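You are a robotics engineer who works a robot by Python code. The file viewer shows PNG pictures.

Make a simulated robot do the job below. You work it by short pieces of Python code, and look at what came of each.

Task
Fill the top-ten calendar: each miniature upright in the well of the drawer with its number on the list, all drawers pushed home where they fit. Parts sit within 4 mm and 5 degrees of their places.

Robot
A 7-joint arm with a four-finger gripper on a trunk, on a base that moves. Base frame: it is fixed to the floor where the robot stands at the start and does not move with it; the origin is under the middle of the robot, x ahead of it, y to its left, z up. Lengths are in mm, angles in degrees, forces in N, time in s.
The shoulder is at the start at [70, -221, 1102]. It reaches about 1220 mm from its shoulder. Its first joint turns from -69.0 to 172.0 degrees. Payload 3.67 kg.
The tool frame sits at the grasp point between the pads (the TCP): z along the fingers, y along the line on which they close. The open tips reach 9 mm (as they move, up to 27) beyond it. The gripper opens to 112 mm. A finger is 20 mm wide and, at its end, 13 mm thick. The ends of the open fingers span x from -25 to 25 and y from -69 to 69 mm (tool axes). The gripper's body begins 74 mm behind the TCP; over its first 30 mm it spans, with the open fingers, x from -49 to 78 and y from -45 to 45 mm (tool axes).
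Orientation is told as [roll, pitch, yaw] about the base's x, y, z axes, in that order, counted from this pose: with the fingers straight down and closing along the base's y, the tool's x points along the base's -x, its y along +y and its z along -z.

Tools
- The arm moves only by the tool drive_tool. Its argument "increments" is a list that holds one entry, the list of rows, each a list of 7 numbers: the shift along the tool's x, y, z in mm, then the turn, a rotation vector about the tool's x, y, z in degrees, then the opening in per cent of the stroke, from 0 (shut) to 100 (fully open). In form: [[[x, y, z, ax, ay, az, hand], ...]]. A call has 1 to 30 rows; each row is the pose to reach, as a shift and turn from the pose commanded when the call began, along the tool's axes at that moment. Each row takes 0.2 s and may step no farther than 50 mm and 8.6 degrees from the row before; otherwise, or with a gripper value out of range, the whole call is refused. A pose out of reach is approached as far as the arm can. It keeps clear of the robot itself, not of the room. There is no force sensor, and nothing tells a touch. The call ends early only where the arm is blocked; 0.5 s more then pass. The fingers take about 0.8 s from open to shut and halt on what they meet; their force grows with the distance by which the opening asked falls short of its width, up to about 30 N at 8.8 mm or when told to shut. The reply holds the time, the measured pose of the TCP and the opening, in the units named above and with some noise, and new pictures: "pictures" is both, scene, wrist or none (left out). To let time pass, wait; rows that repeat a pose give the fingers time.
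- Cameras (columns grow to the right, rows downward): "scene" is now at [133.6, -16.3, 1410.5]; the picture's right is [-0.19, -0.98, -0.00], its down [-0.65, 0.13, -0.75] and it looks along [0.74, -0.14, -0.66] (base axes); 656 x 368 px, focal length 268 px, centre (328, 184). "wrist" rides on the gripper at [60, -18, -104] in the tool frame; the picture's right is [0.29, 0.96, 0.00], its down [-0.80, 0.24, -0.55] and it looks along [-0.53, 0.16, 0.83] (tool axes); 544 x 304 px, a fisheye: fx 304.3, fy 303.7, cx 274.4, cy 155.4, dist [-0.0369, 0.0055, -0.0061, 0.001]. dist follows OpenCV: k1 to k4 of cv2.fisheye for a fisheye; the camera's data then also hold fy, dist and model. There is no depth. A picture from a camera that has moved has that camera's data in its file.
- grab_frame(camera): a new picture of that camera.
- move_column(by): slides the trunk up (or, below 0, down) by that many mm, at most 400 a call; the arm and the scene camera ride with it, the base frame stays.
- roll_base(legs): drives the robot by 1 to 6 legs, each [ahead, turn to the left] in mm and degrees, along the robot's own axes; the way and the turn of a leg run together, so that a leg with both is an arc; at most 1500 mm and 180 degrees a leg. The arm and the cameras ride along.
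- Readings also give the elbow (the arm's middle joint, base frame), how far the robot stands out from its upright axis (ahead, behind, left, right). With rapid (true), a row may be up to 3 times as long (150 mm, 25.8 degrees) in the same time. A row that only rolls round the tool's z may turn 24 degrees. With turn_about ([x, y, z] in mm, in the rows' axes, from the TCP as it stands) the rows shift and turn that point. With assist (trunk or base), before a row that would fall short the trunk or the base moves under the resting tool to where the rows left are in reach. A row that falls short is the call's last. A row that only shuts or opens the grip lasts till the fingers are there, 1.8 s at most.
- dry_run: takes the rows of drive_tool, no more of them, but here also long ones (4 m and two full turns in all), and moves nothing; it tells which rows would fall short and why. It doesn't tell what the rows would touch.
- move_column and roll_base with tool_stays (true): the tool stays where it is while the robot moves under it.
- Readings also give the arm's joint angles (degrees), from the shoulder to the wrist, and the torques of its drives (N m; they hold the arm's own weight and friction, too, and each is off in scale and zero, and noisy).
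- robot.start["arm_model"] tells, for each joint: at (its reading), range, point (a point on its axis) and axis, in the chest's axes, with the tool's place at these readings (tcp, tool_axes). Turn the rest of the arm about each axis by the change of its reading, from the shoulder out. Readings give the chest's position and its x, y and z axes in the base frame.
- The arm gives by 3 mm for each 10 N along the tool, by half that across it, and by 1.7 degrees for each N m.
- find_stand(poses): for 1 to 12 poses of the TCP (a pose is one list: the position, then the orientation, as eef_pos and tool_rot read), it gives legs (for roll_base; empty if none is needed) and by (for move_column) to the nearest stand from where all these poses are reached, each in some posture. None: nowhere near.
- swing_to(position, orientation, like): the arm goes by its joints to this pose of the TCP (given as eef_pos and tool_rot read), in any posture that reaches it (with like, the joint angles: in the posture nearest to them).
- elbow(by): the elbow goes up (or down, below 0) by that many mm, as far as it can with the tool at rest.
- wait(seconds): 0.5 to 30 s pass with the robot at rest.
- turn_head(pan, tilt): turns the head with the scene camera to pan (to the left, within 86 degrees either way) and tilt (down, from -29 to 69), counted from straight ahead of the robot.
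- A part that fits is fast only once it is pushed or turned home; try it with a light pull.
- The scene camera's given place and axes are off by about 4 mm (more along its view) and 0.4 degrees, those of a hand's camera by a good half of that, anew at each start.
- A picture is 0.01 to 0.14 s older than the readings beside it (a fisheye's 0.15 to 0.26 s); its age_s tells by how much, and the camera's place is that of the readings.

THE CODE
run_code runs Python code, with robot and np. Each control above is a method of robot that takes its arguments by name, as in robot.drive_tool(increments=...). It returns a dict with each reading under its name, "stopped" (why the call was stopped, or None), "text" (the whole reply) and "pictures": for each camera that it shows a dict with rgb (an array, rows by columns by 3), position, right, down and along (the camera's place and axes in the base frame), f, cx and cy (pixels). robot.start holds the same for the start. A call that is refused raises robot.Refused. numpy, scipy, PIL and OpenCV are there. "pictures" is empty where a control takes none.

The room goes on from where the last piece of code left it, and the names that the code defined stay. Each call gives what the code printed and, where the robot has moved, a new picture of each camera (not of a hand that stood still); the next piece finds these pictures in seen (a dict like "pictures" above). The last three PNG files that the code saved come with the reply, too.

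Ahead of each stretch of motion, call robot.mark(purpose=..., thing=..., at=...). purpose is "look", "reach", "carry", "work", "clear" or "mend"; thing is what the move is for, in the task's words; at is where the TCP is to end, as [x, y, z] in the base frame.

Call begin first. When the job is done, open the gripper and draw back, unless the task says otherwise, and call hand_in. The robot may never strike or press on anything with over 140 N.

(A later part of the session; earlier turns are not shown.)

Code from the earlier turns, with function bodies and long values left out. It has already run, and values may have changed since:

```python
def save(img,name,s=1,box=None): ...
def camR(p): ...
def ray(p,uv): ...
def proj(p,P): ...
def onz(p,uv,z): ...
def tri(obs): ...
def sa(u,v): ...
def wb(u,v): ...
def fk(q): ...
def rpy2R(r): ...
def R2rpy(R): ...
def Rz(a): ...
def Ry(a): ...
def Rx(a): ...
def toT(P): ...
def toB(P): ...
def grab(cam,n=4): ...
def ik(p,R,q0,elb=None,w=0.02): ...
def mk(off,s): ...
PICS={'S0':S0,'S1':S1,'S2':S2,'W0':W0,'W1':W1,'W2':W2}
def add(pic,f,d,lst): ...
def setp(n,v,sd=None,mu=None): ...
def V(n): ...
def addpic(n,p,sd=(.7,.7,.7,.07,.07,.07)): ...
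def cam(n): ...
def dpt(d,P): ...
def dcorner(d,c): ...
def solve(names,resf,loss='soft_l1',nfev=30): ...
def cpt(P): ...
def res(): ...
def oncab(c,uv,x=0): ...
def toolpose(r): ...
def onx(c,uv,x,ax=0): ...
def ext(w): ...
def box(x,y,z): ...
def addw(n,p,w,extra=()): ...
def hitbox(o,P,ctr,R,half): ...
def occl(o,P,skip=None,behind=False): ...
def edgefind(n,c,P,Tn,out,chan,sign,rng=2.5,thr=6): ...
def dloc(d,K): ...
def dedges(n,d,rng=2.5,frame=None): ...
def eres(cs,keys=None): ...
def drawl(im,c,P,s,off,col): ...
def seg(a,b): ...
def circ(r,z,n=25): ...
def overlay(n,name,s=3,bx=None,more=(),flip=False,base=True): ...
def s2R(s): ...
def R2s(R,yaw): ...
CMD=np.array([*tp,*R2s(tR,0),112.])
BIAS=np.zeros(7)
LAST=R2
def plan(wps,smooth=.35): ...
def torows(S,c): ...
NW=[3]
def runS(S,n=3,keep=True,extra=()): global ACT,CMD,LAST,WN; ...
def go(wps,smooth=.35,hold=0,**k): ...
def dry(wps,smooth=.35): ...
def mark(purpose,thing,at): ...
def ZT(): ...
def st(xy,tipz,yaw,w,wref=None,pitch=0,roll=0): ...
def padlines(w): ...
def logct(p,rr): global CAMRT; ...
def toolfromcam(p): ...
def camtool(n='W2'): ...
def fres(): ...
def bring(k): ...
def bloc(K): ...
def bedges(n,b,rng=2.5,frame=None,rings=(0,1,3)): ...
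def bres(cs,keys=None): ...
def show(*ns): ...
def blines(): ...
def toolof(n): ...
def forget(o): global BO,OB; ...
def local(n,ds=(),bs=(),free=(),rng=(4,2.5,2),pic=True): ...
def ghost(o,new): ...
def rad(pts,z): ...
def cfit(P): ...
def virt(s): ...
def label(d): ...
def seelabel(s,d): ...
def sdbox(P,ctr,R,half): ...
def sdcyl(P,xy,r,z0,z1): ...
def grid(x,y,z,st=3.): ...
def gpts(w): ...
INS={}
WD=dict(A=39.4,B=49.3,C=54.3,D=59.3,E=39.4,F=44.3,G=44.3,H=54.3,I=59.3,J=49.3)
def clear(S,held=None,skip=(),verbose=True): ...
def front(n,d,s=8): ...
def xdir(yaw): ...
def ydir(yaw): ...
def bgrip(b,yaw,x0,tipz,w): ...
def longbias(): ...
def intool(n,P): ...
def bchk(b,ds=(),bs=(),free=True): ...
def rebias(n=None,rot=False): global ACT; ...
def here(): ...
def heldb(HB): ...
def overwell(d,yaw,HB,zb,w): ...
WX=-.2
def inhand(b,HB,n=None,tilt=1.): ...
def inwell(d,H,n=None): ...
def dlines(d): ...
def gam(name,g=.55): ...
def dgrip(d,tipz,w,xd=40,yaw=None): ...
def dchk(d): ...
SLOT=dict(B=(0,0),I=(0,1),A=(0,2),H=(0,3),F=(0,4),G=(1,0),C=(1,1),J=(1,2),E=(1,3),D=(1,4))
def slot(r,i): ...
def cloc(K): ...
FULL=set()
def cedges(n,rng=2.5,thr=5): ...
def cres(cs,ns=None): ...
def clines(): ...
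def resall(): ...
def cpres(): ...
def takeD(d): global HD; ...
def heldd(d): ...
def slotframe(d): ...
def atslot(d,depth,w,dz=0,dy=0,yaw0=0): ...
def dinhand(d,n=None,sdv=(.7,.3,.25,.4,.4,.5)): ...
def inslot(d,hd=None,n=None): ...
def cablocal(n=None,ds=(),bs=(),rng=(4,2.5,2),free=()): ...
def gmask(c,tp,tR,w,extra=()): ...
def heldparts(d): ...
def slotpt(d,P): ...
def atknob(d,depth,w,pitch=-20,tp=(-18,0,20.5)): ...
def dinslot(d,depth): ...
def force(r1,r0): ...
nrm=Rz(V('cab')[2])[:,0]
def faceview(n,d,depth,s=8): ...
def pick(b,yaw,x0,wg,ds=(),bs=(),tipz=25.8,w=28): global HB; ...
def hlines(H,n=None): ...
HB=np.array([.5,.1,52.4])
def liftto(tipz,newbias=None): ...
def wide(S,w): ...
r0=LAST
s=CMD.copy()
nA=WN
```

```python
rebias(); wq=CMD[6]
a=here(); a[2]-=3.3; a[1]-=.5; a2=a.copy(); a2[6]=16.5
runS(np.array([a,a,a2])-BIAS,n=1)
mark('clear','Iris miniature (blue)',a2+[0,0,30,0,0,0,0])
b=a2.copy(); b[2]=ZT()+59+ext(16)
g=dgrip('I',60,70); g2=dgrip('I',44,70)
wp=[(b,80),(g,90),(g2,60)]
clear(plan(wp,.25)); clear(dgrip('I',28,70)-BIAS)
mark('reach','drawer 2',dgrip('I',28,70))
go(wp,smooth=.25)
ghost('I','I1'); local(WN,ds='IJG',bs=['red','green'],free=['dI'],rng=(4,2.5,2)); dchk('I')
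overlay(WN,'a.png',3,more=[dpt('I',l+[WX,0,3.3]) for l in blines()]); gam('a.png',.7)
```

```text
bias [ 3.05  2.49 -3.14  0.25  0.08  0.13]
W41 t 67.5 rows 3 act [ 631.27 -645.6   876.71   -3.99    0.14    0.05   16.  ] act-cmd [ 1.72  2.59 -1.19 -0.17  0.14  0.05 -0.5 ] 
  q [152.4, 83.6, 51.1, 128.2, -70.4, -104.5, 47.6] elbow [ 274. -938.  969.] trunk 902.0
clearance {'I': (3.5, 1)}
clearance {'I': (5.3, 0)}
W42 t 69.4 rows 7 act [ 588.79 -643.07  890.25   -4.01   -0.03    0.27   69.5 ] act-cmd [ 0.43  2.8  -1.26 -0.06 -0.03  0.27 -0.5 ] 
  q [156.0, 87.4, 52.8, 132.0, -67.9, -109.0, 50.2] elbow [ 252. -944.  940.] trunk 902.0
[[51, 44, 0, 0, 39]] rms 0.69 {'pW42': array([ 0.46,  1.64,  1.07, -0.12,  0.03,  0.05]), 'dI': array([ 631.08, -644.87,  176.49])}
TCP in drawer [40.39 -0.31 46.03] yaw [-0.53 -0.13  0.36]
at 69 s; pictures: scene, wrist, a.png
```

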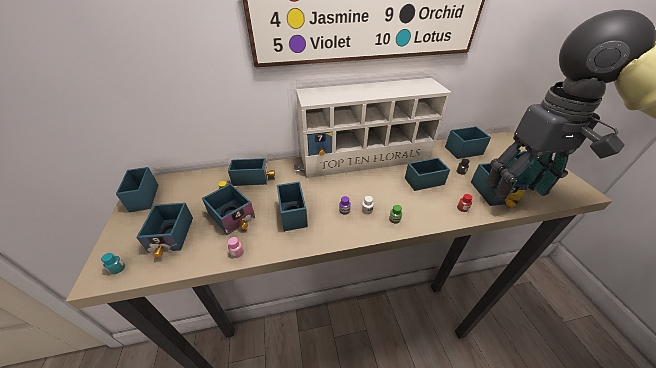

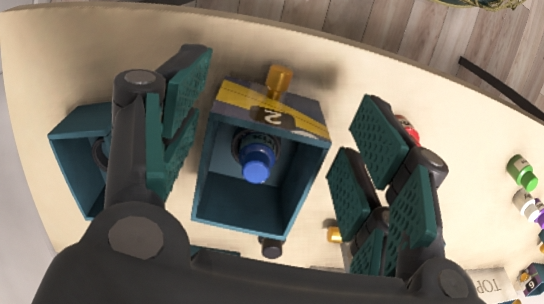

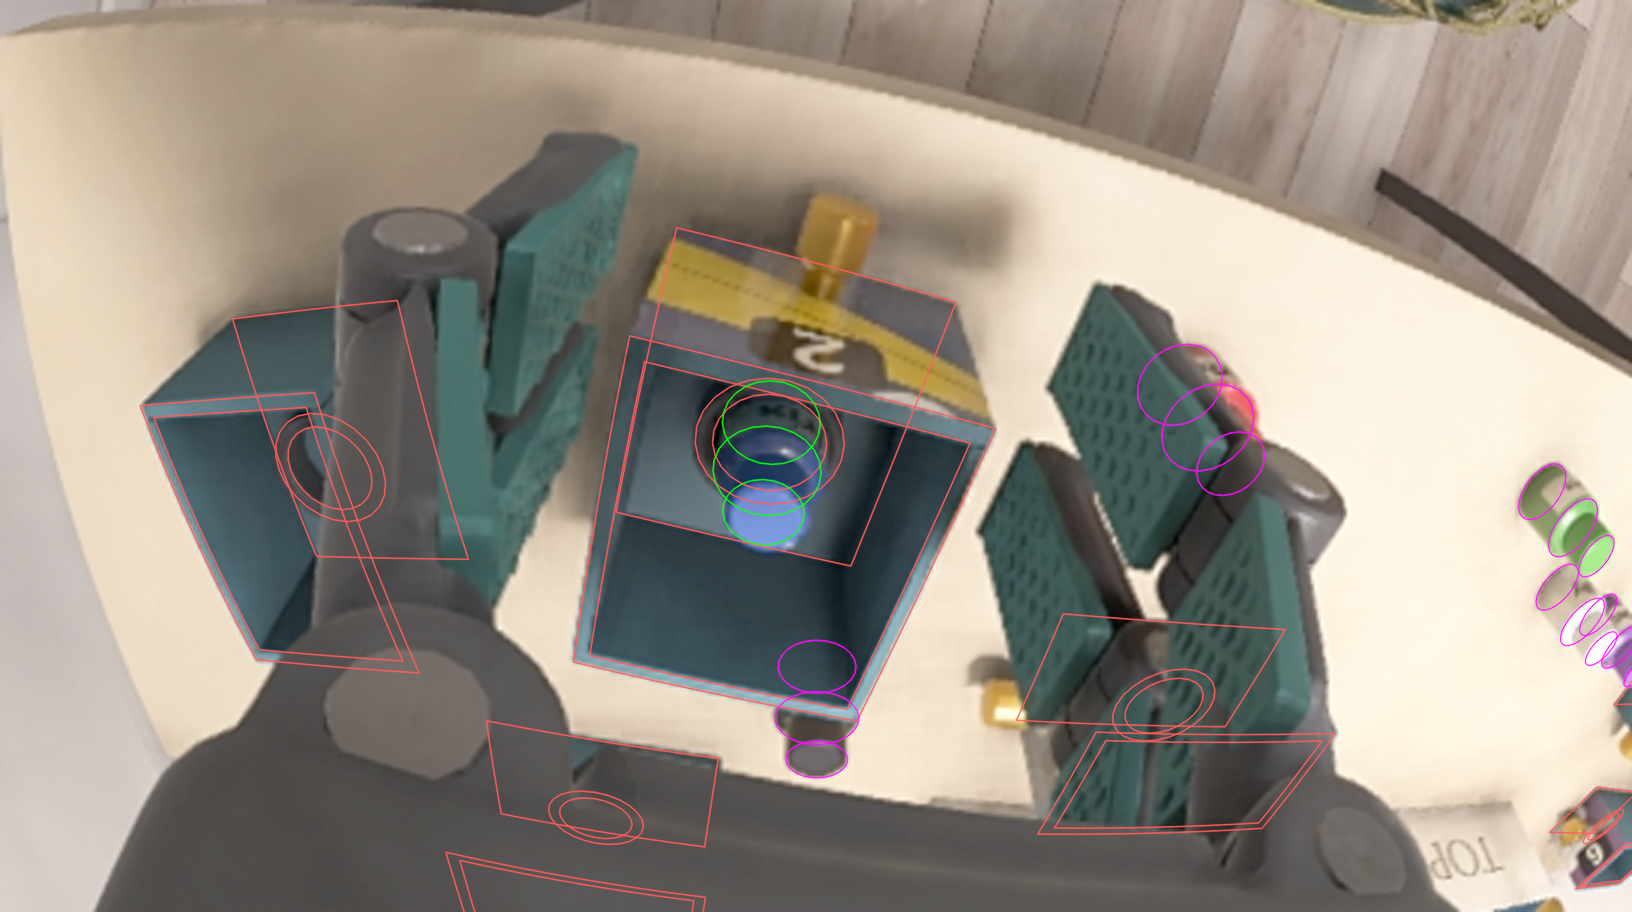

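```python
def closeD(d,ds,bs=(),tipz=28,xd=40):
    rebias(); w=CMD[6]; g=dgrip(d,tipz,w,xd); g2=g.copy(); g2[6]=WD[d]-8.5
    runS(np.vstack([plan([(g,50)],.25),g2-BIAS,g2-BIAS]))
    ghost(d,d+'2'+str(NW[0]))
    # the closing fingers centre and square the drawer: start the fit from there
    local(WN,ds=ds,bs=bs,rng=(4,2.5)) if (ds or bs) else None
    local(WN,ds=d+ds,bs=bs,free=['d'+d],rng=(4,2.5,2)); dchk(d)
    tp,tR=toolof(WN); p=(tp-dpt(d,[0,0,0]))@Rz(V('d'+d)[2])
    overlay(WN,'b.png',3)
    if abs(LAST['gripper_width']-WD[d]-.6)>1.5 or abs(p[1])>1.2 or abs(p[0]-xd)>3: raise RuntimeError('grip not as expected')
    takeD(d)
def toslot(d,via=(),bias=(1.8,2.9,-.5),up=66,yaw0=0):
    rebias(); wg=WD[d]-8.5; a=here(); a[2]+=up; a[6]=wg; a[:3]+=np.array(bias)-BIAS[:3]; BIAS[:3]=bias; BIAS[3]=.2
    wp=[(a,140)]+list(via)+[(atslot(d,-24,wg,6 if SLOT[d][0]==0 else 0,yaw0=yaw0),200),(atslot(d,-4.5,wg,-.3,yaw0=yaw0),35)]
    c=clear(wide(plan(wp),WD[d]),heldd(d)); dry(wp)
    if min(v[0] for v in c.values())<2.5: raise RuntimeError('too close')
    return wp
def slotview(d,ds,bs=()):
    cablocal(ds=ds,bs=bs); p=inslot(d); tp,tR=toolof(WN)
    overlay(WN,'a.png',7,(120,120,350,290),more=[(k@HD[1].T+HD[0])@tR.T+tp for k in dlines(d)[:12]]+clines(),base=False); gam('a.png',.7); return p
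closeD('I','JG',['green'])
wp=toslot('I'); mark('carry','drawer 2 to its slot',atslot('I',49,50))
go(wp,extra=heldparts('I')); dinhand('I')
slotview('I','DFG',['violet','white','green'])
overlay(WN,'b.png',3,more=clines())
```

```text
bias [ 2.43  3.79 -1.1  -0.08 -0.13  0.36]
W43 t 71.1 rows 6 act [ 590.37 -643.66  872.47   -3.54    0.17    0.05   59.9 ] act-cmd [ 1.65  2.55 -1.01  0.07  0.17  0.05  9.1 ] 
  q [155.1, 88.5, 51.8, 132.9, -69.9, -108.3, 49.5] elbow [ 251. -945.  933.] trunk 902.0
[[59, 0, 19]] rms 1.21 {'pW43': array([ 0.12,  0.83,  1.38, -0.06,  0.05,  0.08])}
[[28, 65, 0, 19]] rms 0.8 {'pW43': array([ 0.23,  0.79,  1.32, -0.08,  0.04,  0.08]), 'dI': array([ 631.57, -645.28,  176.56])}
TCP in drawer [39.86  0.11 27.52] yaw [-0.15  0.12  0.15]
HD [-39.97   0.07  52.58] [ 0.15 -0.12 -0.15]
bias [ 3.06  3.21 -1.58  0.03  0.12  0.15]
clearance {'table': (9.0, 0), 'cab': (4.5, 14)}
15 rows
every row is in reach
W44 t 74.5 rows 15 act [ 677.59 -362.54  930.28   -0.12    0.26    0.04   59.9 ] act-cmd [ 0.49  2.42 -2.3  -0.2   0.14 -0.11  9.1 ] 
  q [143.3, 47.0, 61.6, 125.8, -54.0, -82.5, 66.0] elbow [ 455. -788. 1194.] trunk 902.0
drawer in hand 32 [-0.05  0.03  0.09  0.03  0.46 -0.09] rms 0.42
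[77, 67, 95, 129, 37, 22, 0] rms 0.68 [-0.27  0.63  0.09 -0.07 -0.    0.01] sd [0.12 0.12 0.06 0.04 0.02 0.01]
back of drawer rel. slot (depth,y,z) [-5.12 -1.16 -1.84] rot [-0.09  0.07 -0.4 ]
at 75 s; pictures: scene, wrist, a.png, b.png
```

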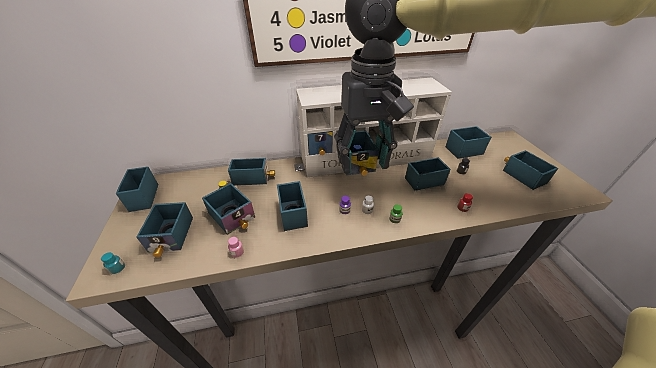

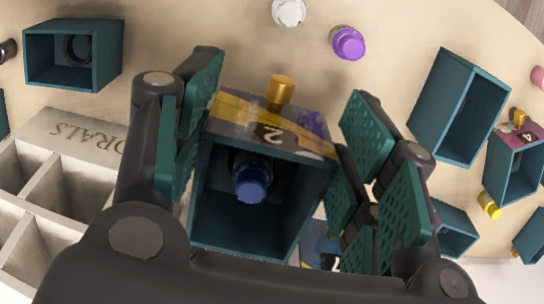

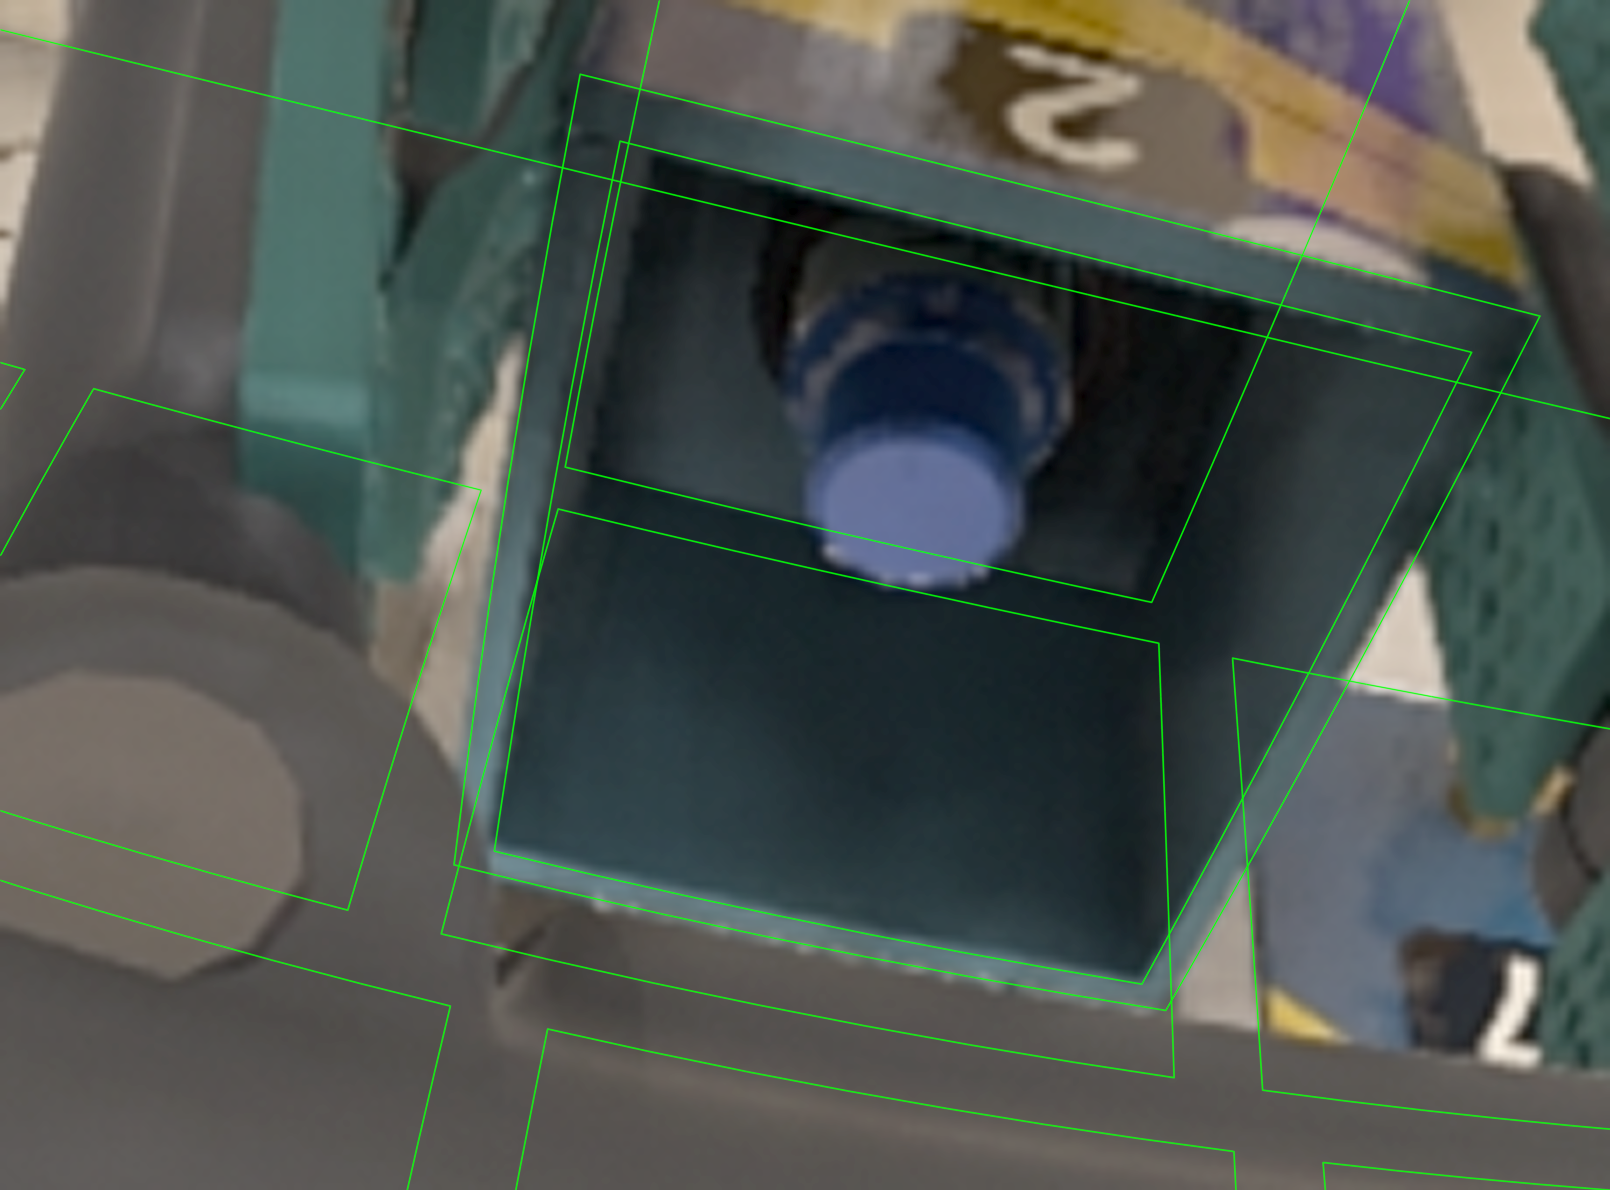

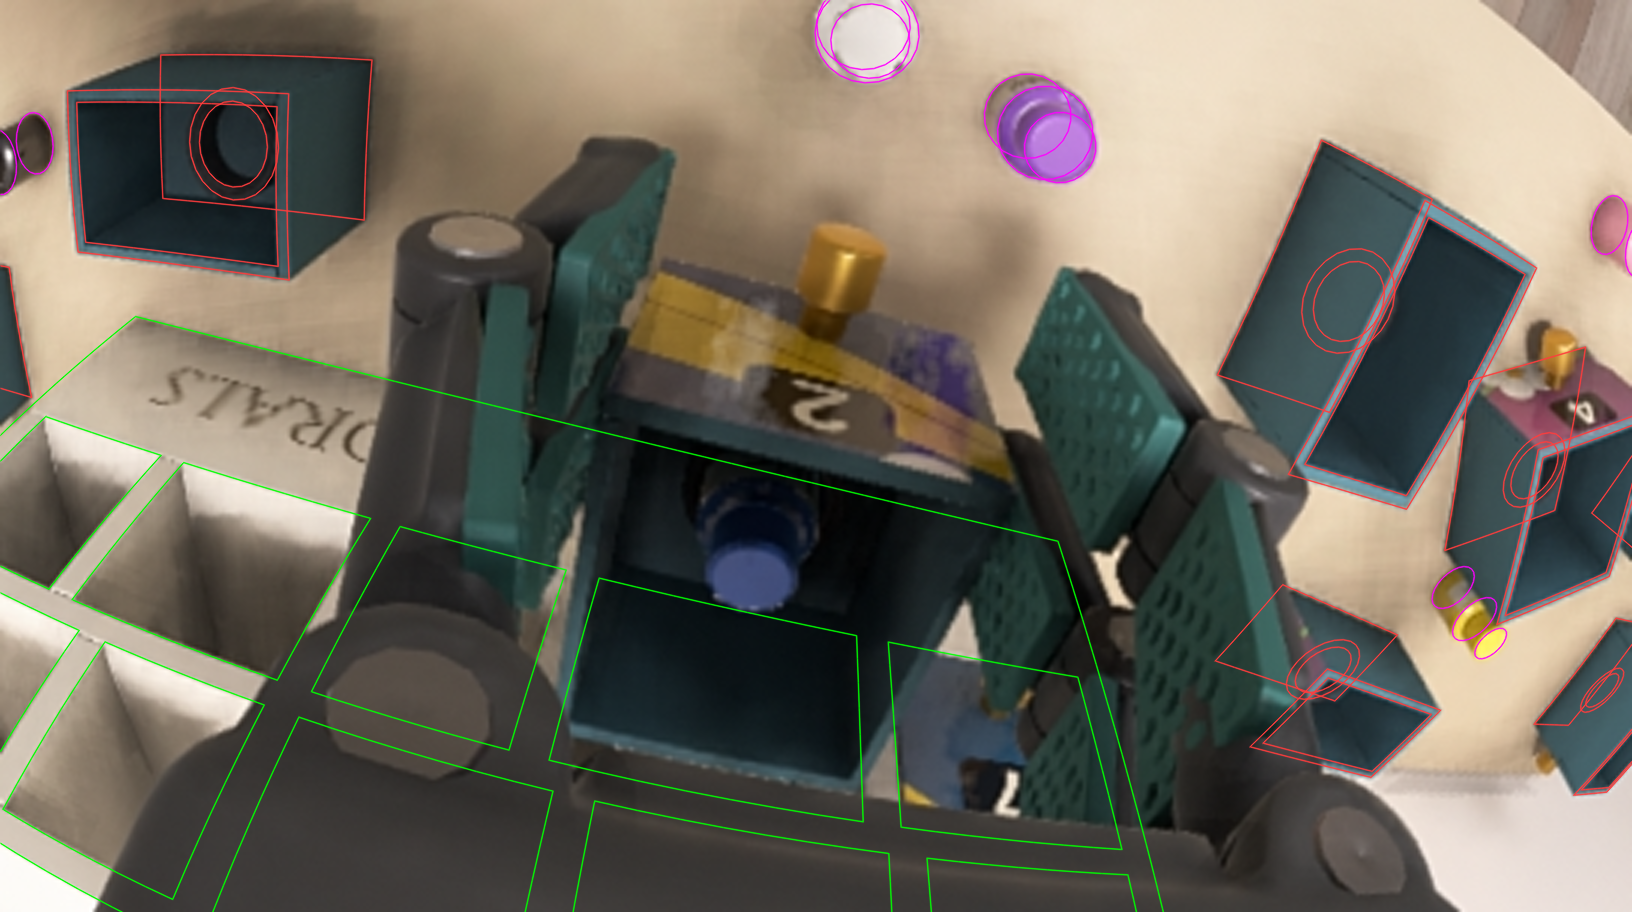

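```python
def enter(d,ds,bs=(),p=None):
    wg=CMD[6]; p=inslot(d); r0=LAST
    for it in range(4):
        if abs(p[1])<.65 and -.8<p[2]<.6 and p[0]>-5.5: break
        rebias(rot=True); t=atslot(d,max(-2.2,min(p[0]+1,-1.5)),wg,dz=-.2); h=here(); t[1:3]=h[1:3]+.85*(t[1:3]-h[1:3])
        go([(t,12)],smooth=.2,extra=heldparts(d)); p=slotview(d,ds,bs)
    else: raise RuntimeError('not aligned')
    rebias(rot=True); r0=LAST
    go([(atslot(d,8,wg,dz=-.3),20)],smooth=.2,extra=heldparts(d)); p=slotview(d,ds,bs); F=force(LAST,r0); print('force',F)
    if p[0]<5.5 or F[0]>4: raise RuntimeError('blocked')
    rebias(rot=True); lim=37+(-HD[0][0]-25)-3.5
    go([(atslot(d,lim,wg,dz=-.5),45)],smooth=.25,extra=heldparts(d)); cablocal(ds=ds,bs=bs); p=inslot(d); print('force',force(LAST,r0))
    return p
p=enter('I','DEFG',['violet','white'])
```

```text
back of drawer rel. slot (depth,y,z) [-5.12 -1.16 -1.84] rot [-0.09  0.07 -0.4 ]
bias [ 1.25  2.35 -1.95 -0.2   0.07 -0.09]
W45 t 75.6 rows 3 act [ 680.63 -361.75  933.41    0.41    0.33    0.06   59.9 ] act-cmd [ 0.68  2.73 -0.49 -0.08  0.21 -0.09  9.1 ] 
  q [143.3, 46.8, 61.6, 125.2, -53.7, -82.7, 65.2] elbow [ 458. -786. 1194.] trunk 902.0
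[75, 68, 24, 97, 131, 35, 18] rms 0.71 [-0.24  0.3   1.01 -0.03 -0.05  0.03] sd [0.12 0.12 0.06 0.04 0.02 0.01]
back of drawer rel. slot (depth,y,z) [-2.    0.23  0.15] rot [-0.1   0.18  0.07]
bias [ 1.61  2.66 -1.13 -0.13  0.17 -0.1 ]
W46 t 76.7 rows 4 act [ 689.36 -361.43  932.14    0.33    0.23    0.13   59.9 ] act-cmd [-0.42  3.2  -1.07 -0.08  0.1  -0.02  9.1 ] 
  q [142.2, 46.5, 62.0, 124.1, -54.4, -82.9, 65.0] elbow [ 465. -782. 1194.] trunk 902.5
[75, 59, 37, 113, 115, 36, 10] rms 0.69 [ 0.21  0.71  0.2   0.01 -0.04 -0.06] sd [0.13 0.12 0.06 0.04 0.02 0.01]
back of drawer rel. slot (depth,y,z) [ 6.5   0.87 -0.15] rot [-0.09  0.1   0.07]
force [-0.4 -0.   0. ]
bias [ 0.19  3.5  -0.85 -0.06  0.1  -0.09]
W47 t 78.3 rows 6 act [ 731.1  -362.14  931.27    0.38    0.21    0.14   59.9 ] act-cmd [-0.57  3.03 -1.47  0.04  0.09 -0.    9.1 ] 
  q [140.1, 44.5, 61.5, 119.1, -55.5, -83.1, 61.9] elbow [ 483. -771. 1192.] trunk 901.7
[73, 40, 89, 103, 34, 0, 0] rms 0.56 [ 0.82  1.51  0.1   0.06 -0.12 -0.02] sd [0.15 0.1  0.08 0.03 0.03 0.01]
back of drawer rel. slot (depth,y,z) [48.6   0.38 -0.57] rot [-0.12  0.11  0.04]
force [-0.9 -0.9  1.7]
at 78 s; pictures: scene, wrist, a.png
```

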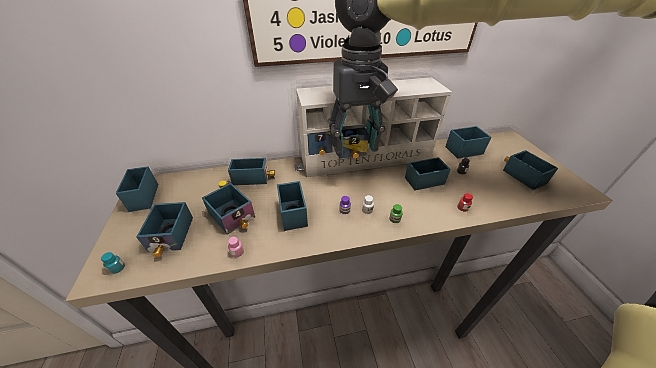

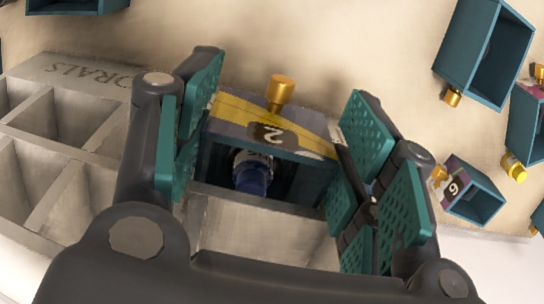

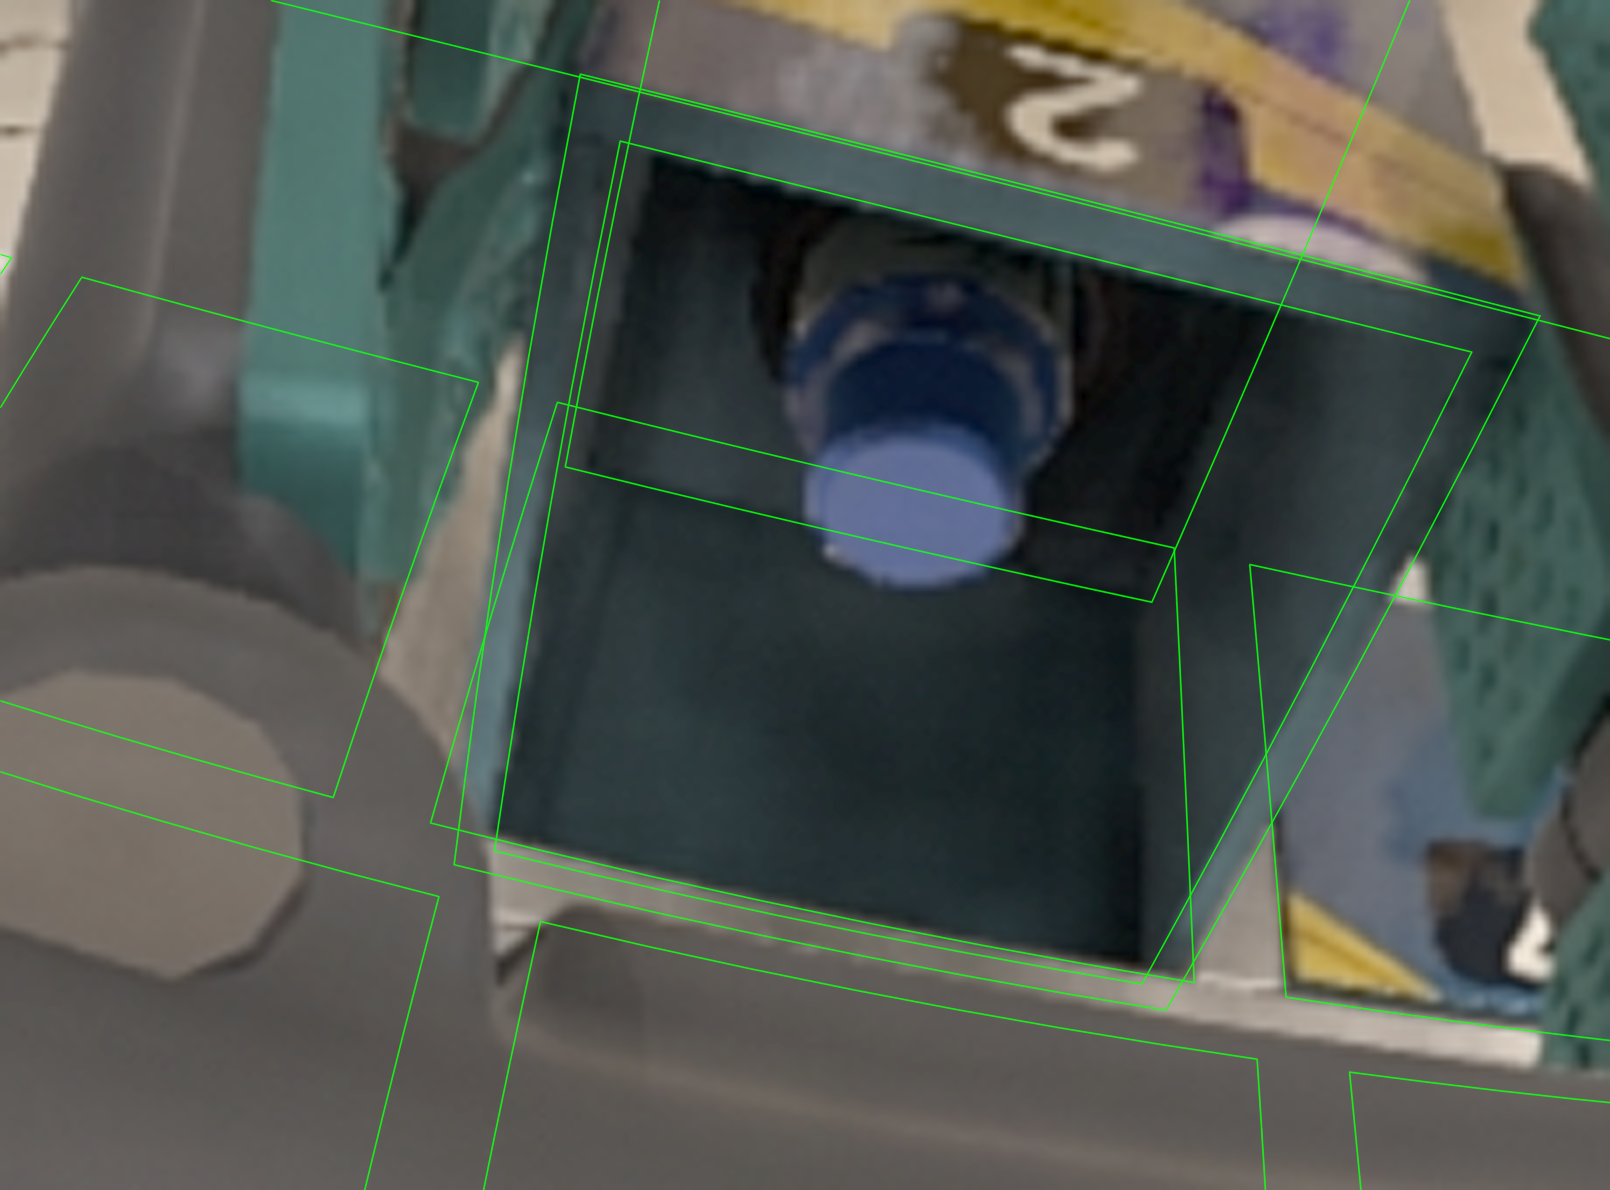

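```python
def pushhome(d,dep,ds,bs=(),name=''):
    rebias(rot=True); a=here(); a[6]=WD[d]+8
    k0=atknob(d,dep-2,a[6]); k1=atknob(d,dep,25); BIAS[3]=.1
    wp=[(k0,70),(k1,60)]
    mark('work','drawer %s: push home by its knob'%name,atknob(d,75,14))
    runS(np.array([a-BIAS]),n=1)
    c=clear(plan(wp,.2)); clear(atknob(d,75,14)-BIAS)
    if min(v[0] for v in c.values())<1: raise RuntimeError('too close')
    go(wp,smooth=.2); cablocal(ds=ds,bs=bs)
    k=intool(WN,slotpt(d,[dep-86.5,0,15])); print('knob in tool',k)
    overlay(WN,'b.png',6,(170,90,350,280),more=dinslot(d,dep),base=False)
    c=cam(WN); uv=proj(c,slotpt(d,[dep-86.5,0,19])).round().astype(int); px=c['rgb'][uv[1]-4:uv[1]+5,uv[0]-4:uv[0]+5].reshape(-1,3).mean(0); print('knob colour',px)
    if np.abs(k-[-18,0,20.5]).max()>2.8 or px[0]<1.5*px[2]: raise RuntimeError('knob not as expected')
    rebias(); r0=LAST; a=here(); a[6]=2
    b=a.copy(); b[:3]+=nrm*(74-dep+7.5)
    S=np.vstack([a-BIAS,a-BIAS]); CMDs=CMD.copy(); CMD[:]=S[-1]; S=np.vstack([S,plan([(b,38)],.2)]); CMD[:]=CMDs
    runS(S); F=force(LAST,r0); cablocal(ds=ds,bs=bs); print('press',F); n1=WN
    if F[0]<8: raise RuntimeError('no stop felt')
    s=CMD.copy(); s[:3]-=min(5.5,F[0]*.36+.9)*nrm
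    runS(np.array([s,s])); cablocal(ds=ds,bs=bs); print('pull',force(LAST,r0))
    save(np.hstack([faceview(n,d,74) for n in (n1,WN)]+[faceview('W29','B',74)]),'a.png')
    INS[d]=slotpt(d,[-9,0,15]); FULL.add(SLOT[d])
pushhome('I',48.8,'DEFG',name='2')
```

```text
bias [ 0.42  3.94 -0.77 -0.01  0.11 -0.12]
W48 t 79.1 rows 1 act [ 733.17 -361.34  930.55    0.46    0.22    0.14   67.2 ] act-cmd [ 1.5   3.84 -2.19  0.24  0.1  -0.   -0.1 ] 
  q [140.0, 44.5, 61.4, 119.0, -55.6, -83.1, 61.7] elbow [ 483. -771. 1192.] trunk 901.6
clearance {'cab': (7.2, 0), 'knobB': (10.7, 1)}
clearance {'cab': (2.9, 0)}
W49 t 80.9 rows 6 act [ 699.91 -363.23  906.12    0.51  -20.05   -0.12   25.5 ] act-cmd [ 1.7   2.52 -1.57  0.18 -0.05 -0.12  0.5 ] 
  q [145.4, 49.0, 59.5, 134.3, -74.9, -72.6, 75.2] elbow [ 435. -801. 1190.] trunk 901.8
[94, 12, 97, 81, 55] rms 0.77 [ 1.06  0.56 -0.56  0.12 -0.09  0.12] sd [0.13 0.09 0.06 0.03 0.03 0.01]
knob in tool [-17.41   0.67  19.95]
knob colour [113.44  77.64  22.09]
bias [ 1.18  3.34 -1.07  0.03  0.06 -0.11]
W50 t 83.2 rows 8 act [ 726.36 -361.51  906.57    0.58  -19.55   -0.28   13.  ] act-cmd [-4.55  3.99 -1.12  0.26  0.45 -0.28 11.  ] 
  q [143.4, 47.6, 59.3, 130.8, -75.4, -72.2, 73.1] elbow [ 454. -795. 1189.] trunk 901.2
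[95, 0, 95, 51, 16] rms 0.64 [ 0.28  1.06  0.98  0.01 -0.04  0.12] sd [0.13 0.1  0.07 0.04 0.03 0.01]
press [11.8  0.7  2.1]
W51 t 83.8 rows 2 act [ 726.78 -360.67  905.96    0.57  -19.74   -0.01   13.  ] act-cmd [ 1.02  4.87 -1.73  0.25  0.26 -0.01 11.  ] 
  q [143.6, 47.8, 59.2, 131.1, -75.6, -72.0, 73.3] elbow [ 454. -791. 1190.] trunk 899.9
[95, 0, 92, 51, 18] rms 0.64 [-0.27  0.83  0.21  0.07 -0.17  0.03] sd [0.13 0.1  0.07 0.04 0.03 0.01]
pull [-0.1  0.   3. ]
at 84 s; pictures: scene, wrist, b.png, a.png
```

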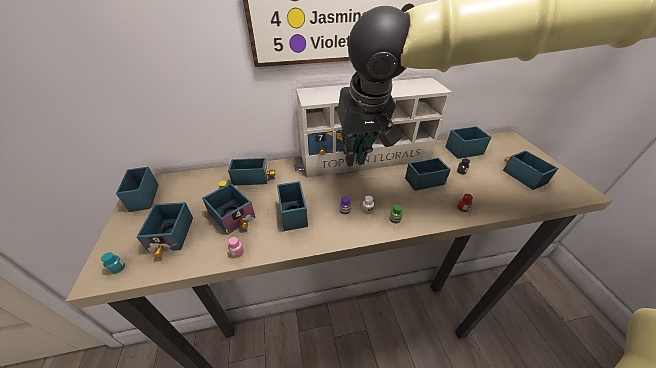

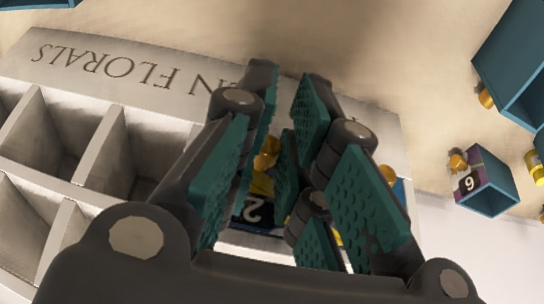

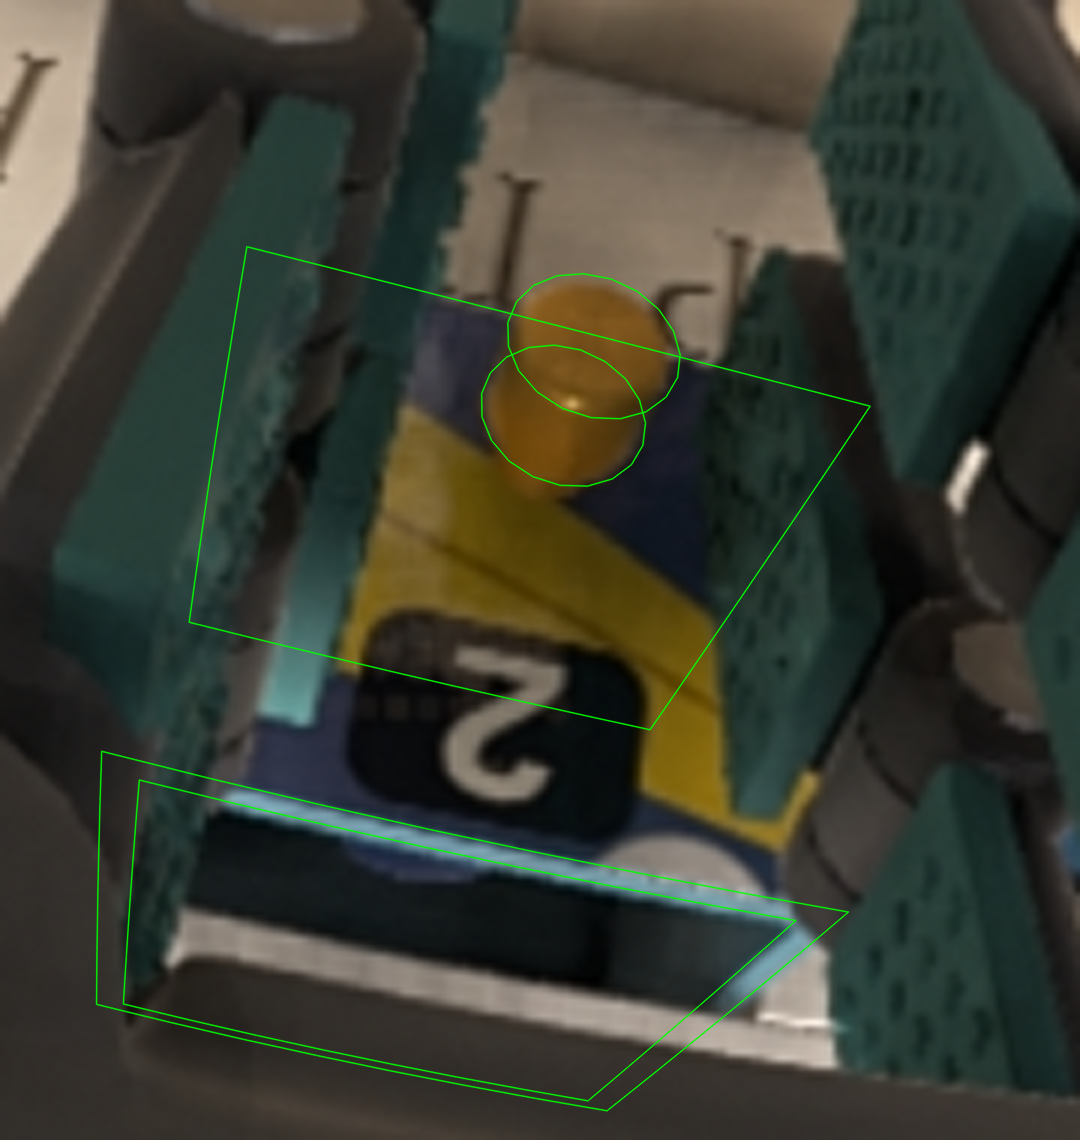

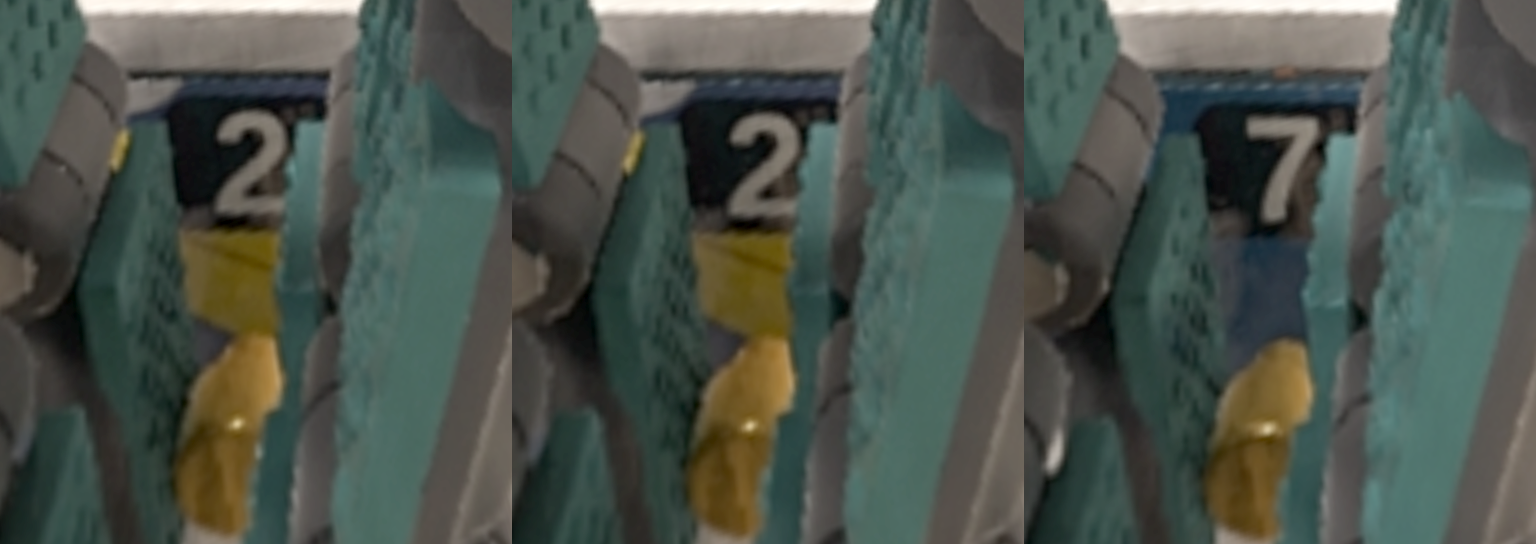

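```python
best=[]
for yaw in (95,110,125,140):
  for X in (690,710,730,750):
    for Y in (-700,-725,-750,-775,-800):
      for z in (62,85):
        s=st([X,Y],z,yaw,28); e,f=seelabel(s,'H'),seelabel(s,'J')
        if min(e,f)>0: best.append((round(min(e,f)),round(e),round(f),round(seelabel(s,'G')),yaw,X,Y,z))
best.sort(key=lambda t:-t[0])
for b in best[:16]: print(b)
for yaw in (60,75,90,100): print(yaw,seelabel(bgrip('black',yaw,0,42,28),'G'),clear(bgrip('black',yaw,0,26,28)-BIAS,verbose=False))
```

```text
(266, 397, 266, 0, 140, 750, -775, 62)
(245, 268, 245, 0, 95, 730, -700, 62)
(217, 245, 217, 0, 140, 730, -750, 85)
(207, 369, 207, 0, 125, 710, -750, 62)
(205, 287, 205, 0, 140, 750, -775, 85)
(203, 409, 203, 0, 125, 730, -775, 62)
(195, 321, 195, 0, 110, 710, -725, 62)
(187, 273, 187, 0, 125, 730, -750, 85)
(171, 183, 171, 230, 95, 730, -700, 85)
(171, 171, 243, 0, 110, 750, -700, 85)
(165, 239, 165, 0, 95, 710, -700, 62)
(165, 165, 212, 0, 110, 730, -700, 85)
(153, 302, 153, 0, 125, 730, -775, 85)
(149, 263, 149, 0, 125, 710, -750, 85)
(147, 370, 147, 0, 110, 710, -750, 62)
(136, 226, 136, 0, 110, 710, -725, 85)
60 0 {'H': (21.7, 0), 'G': (9.2, 0), 'black': (6.1, 0), 'cab': (20.5, 0)}
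75 0 {'H': (21.7, 0), 'G': (13.2, 0), 'black': (6.1, 0), 'cab': (12.2, 0)}
90 454.52814080682583 {'H': (18.3, 0), 'G': (18.8, 0), 'black': (6.1, 0), 'cab': (4.8, 0)}
100 0 {'H': (14.6, 0), 'G': (21.1, 0), 'black': (6.1, 0), 'cab': (12.4, 0)}
at 84 s; pictures: none, as the robot has not moved
```

```python
def leave(name,back=30,w=26):
    rebias(); BIAS[0]=1.2; a=here(); a[6]=w; mark('clear','drawer '+name,a[:3]-back*nrm)
    runS(np.array([a-BIAS]),n=1); b=a.copy(); b[:3]-=back*nrm; b[2]+=8; return b
b=leave('2')
lk=st([750,-773],64,140,28)
wp=[(b,100),(st([670,-560],75,55,28),220),(st([700,-700],70,105,28),220),(lk,200)]
c=clear(plan(wp)); dry(wp); print(seelabel(lk,'H'),seelabel(lk,'J'))
assert min(v[0] for v in c.values())>4
mark('look','numbers of the drawers on the right that face away',lk)
go(wp)
local(WN,ds='HJG',bs=['black','red'],free=['dH'],rng=(6,4,2.5,2))
overlay(WN,'a.png',3); save(np.hstack([front(WN,'H'),front(WN,'J'),front(WN,'G')]),'b.png')
```

```text
bias [ 1.73  4.47 -1.25  0.12  0.29 -0.1 ]
W52 t 84.4 rows 1 act [ 726.87 -362.36  907.26    0.48  -19.86    0.04   25.9 ] act-cmd [ 1.1   3.18 -0.43  0.16  0.14  0.04 -0.1 ] 
  q [143.7, 47.9, 59.2, 131.1, -75.5, -72.1, 73.2] elbow [ 453. -793. 1191.] trunk 900.0
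clearance {'cab': (6.3, 0), 'knobI': (5.4, 0), 'H': (21.7, 17), 'J': (23.5, 18), 'wall': (18.6, 20)}
21 rows
every row is in reach
382.92666746344185 263.51641798275523
W53 t 89.1 rows 21 act [ 751.52 -775.85  909.91  140.     -0.23    0.08   27.2 ] act-cmd [ 2.72  1.62 -1.55  0.1  -0.23  0.08 -0.8 ] 
  q [139.7, 78.3, 59.4, 104.1, -76.2, -105.6, -116.0] elbow [ 314. -931.  994.] trunk 903.7
[[55, 37, 57, 0, 0]] rms 0.59 {'pW53': array([-0.15, -0.52,  0.38,  0.02, -0.03, -0.  ]), 'dH': array([ 783.92, -673.97,  -86.9 ])}
at 89 s; pictures: scene, wrist, a.png, b.png
```

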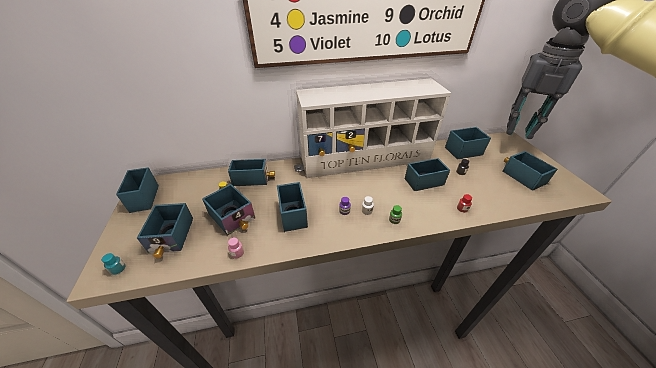

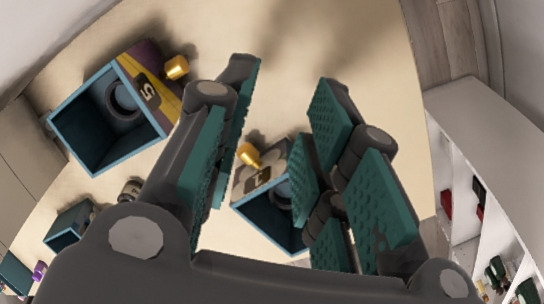

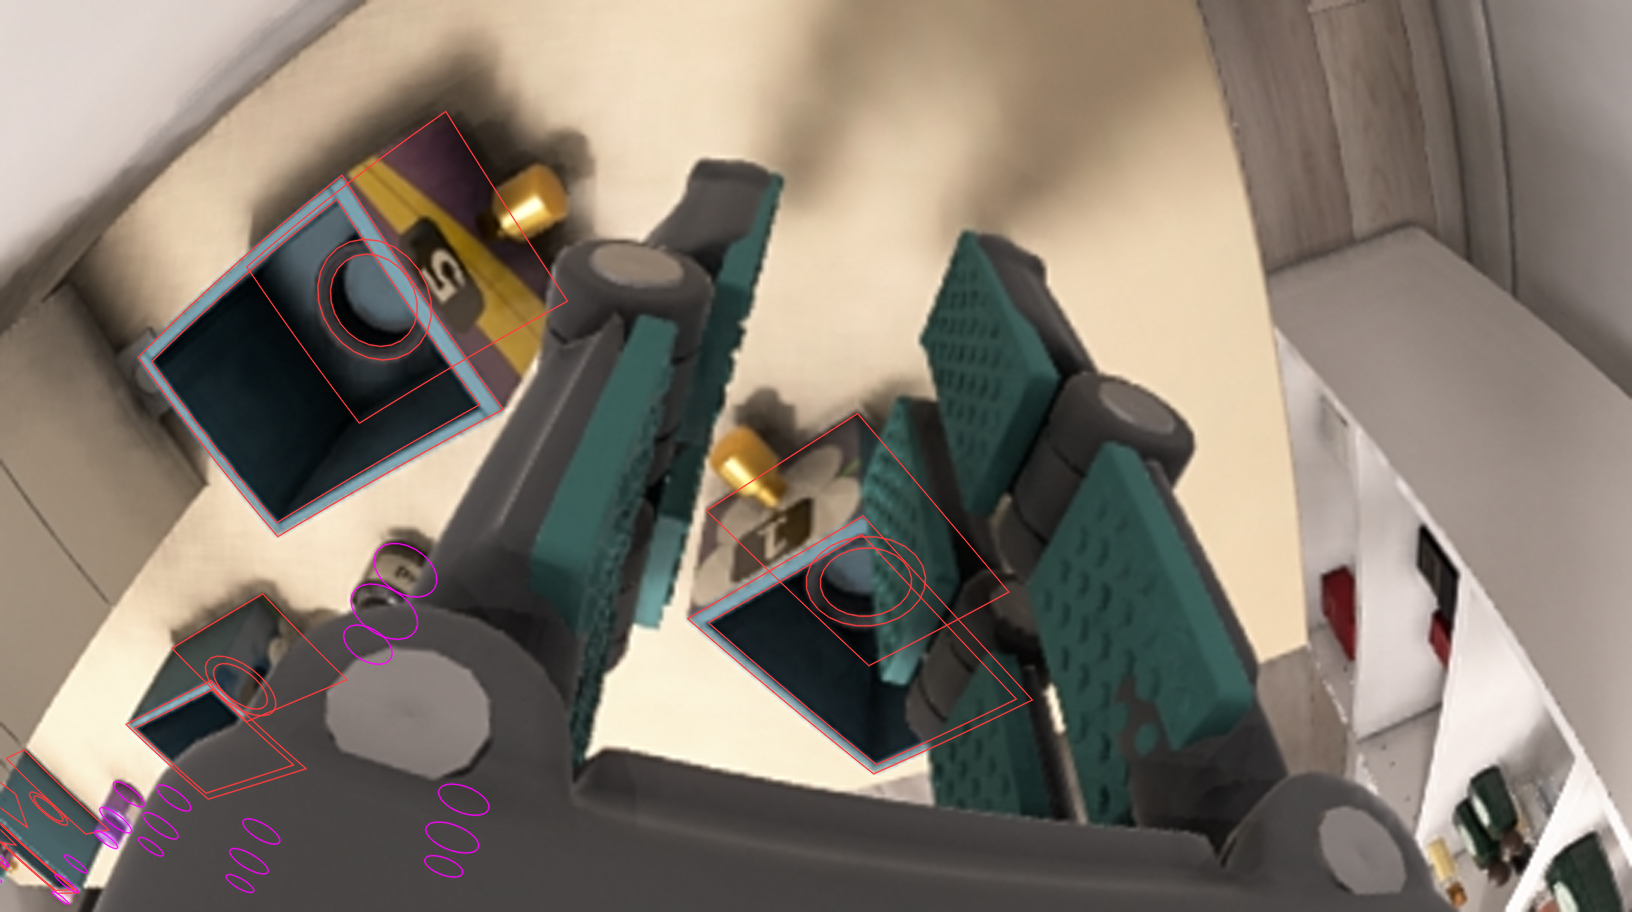

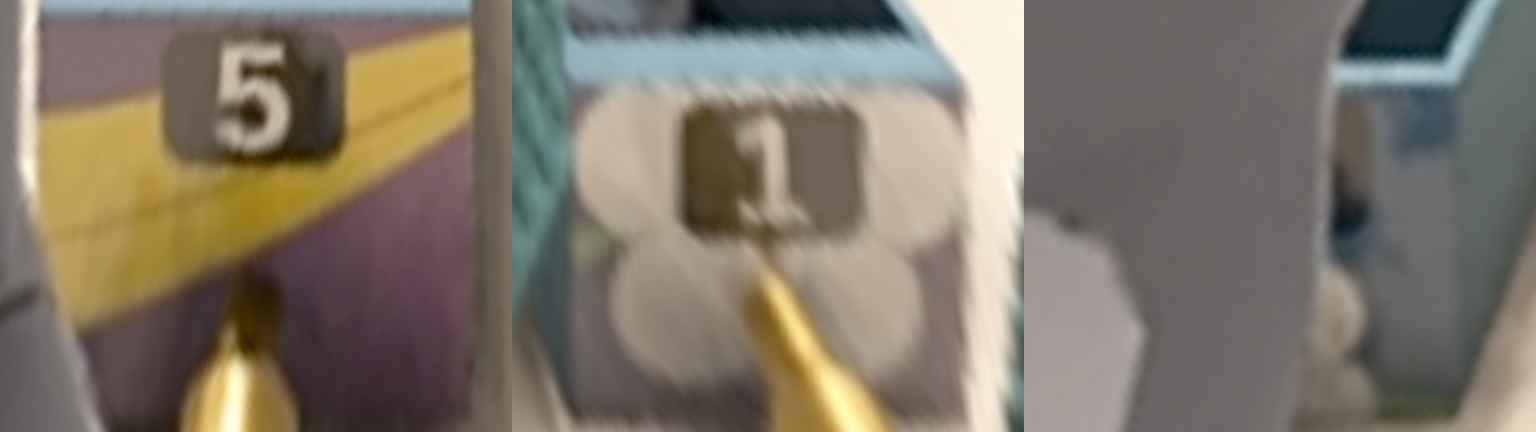

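```python
def hoverb(b,yaw,x0,via=(),name='',w=28,z1=58,z2=42,mincl=3):
    wp=list(via)+[(bgrip(b,yaw,x0,z1,w),200),(bgrip(b,yaw,x0,z2,w),60)]
    c=clear(plan(wp)); c2=clear(bgrip(b,yaw,x0,26,w)-BIAS); dry(wp)
    assert min(v[0] for v in list(c.values())+list(c2.values()))>mincl
    mark('reach',name,bgrip(b,yaw,x0,26,w)); go(wp)
BIAS[:3]=[2.2,2.5,-1.2]
hoverb('black',91,0,via=[(st([725,-690],66,105,28),180)],name='Orchid miniature (black)')
cablocal(ds='GHF',bs=['red','green']); bchk('black',ds='GF',bs=['red','green'])
overlay(WN,'a.png',3,more=clines()); save(front(WN,'G'),'b.png')
```

```text
clearance {'wall': (20.2, 0), 'J': (23.8, 0), 'H': (14.3, 4), 'cab': (5.5, 7), 'black': (11.9, 9)}
clearance {'H': (17.5, 0), 'G': (19.0, 0), 'black': (6.1, 0), 'cab': (5.6, 0)}
10 rows
every row is in reach
W54 t 91.5 rows 10 act [ 708.83 -618.32  887.12   91.01   -0.09   -0.02   27.2 ] act-cmd [ 3.98  2.08 -1.72  0.11 -0.09 -0.02 -0.8 ] 
  q [139.7, 74.0, 59.7, 120.7, -70.0, -99.0, -47.5] elbow [ 339. -918. 1020.] trunk 900.5
[0, 30, 40, 0, 0, 0] rms 0.97 [ 1.02  0.5   0.29 -0.01  0.09 -0.06] sd [0.14 0.14 0.13 0.04 0.04 0.04]
[[30, 0, 28, 0, 0]] rms 0.99 {'pW54': array([ 1.03,  0.52,  0.28, -0.01,  0.09, -0.06]), 'bblack': array([ 707.84, -618.78])}
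black moved [ 0.8  -0.88] cap top in tool [ 0.72 -0.34 34.57] tips z 41.54084840270366
at 92 s; pictures: scene, wrist, a.png, b.png
```

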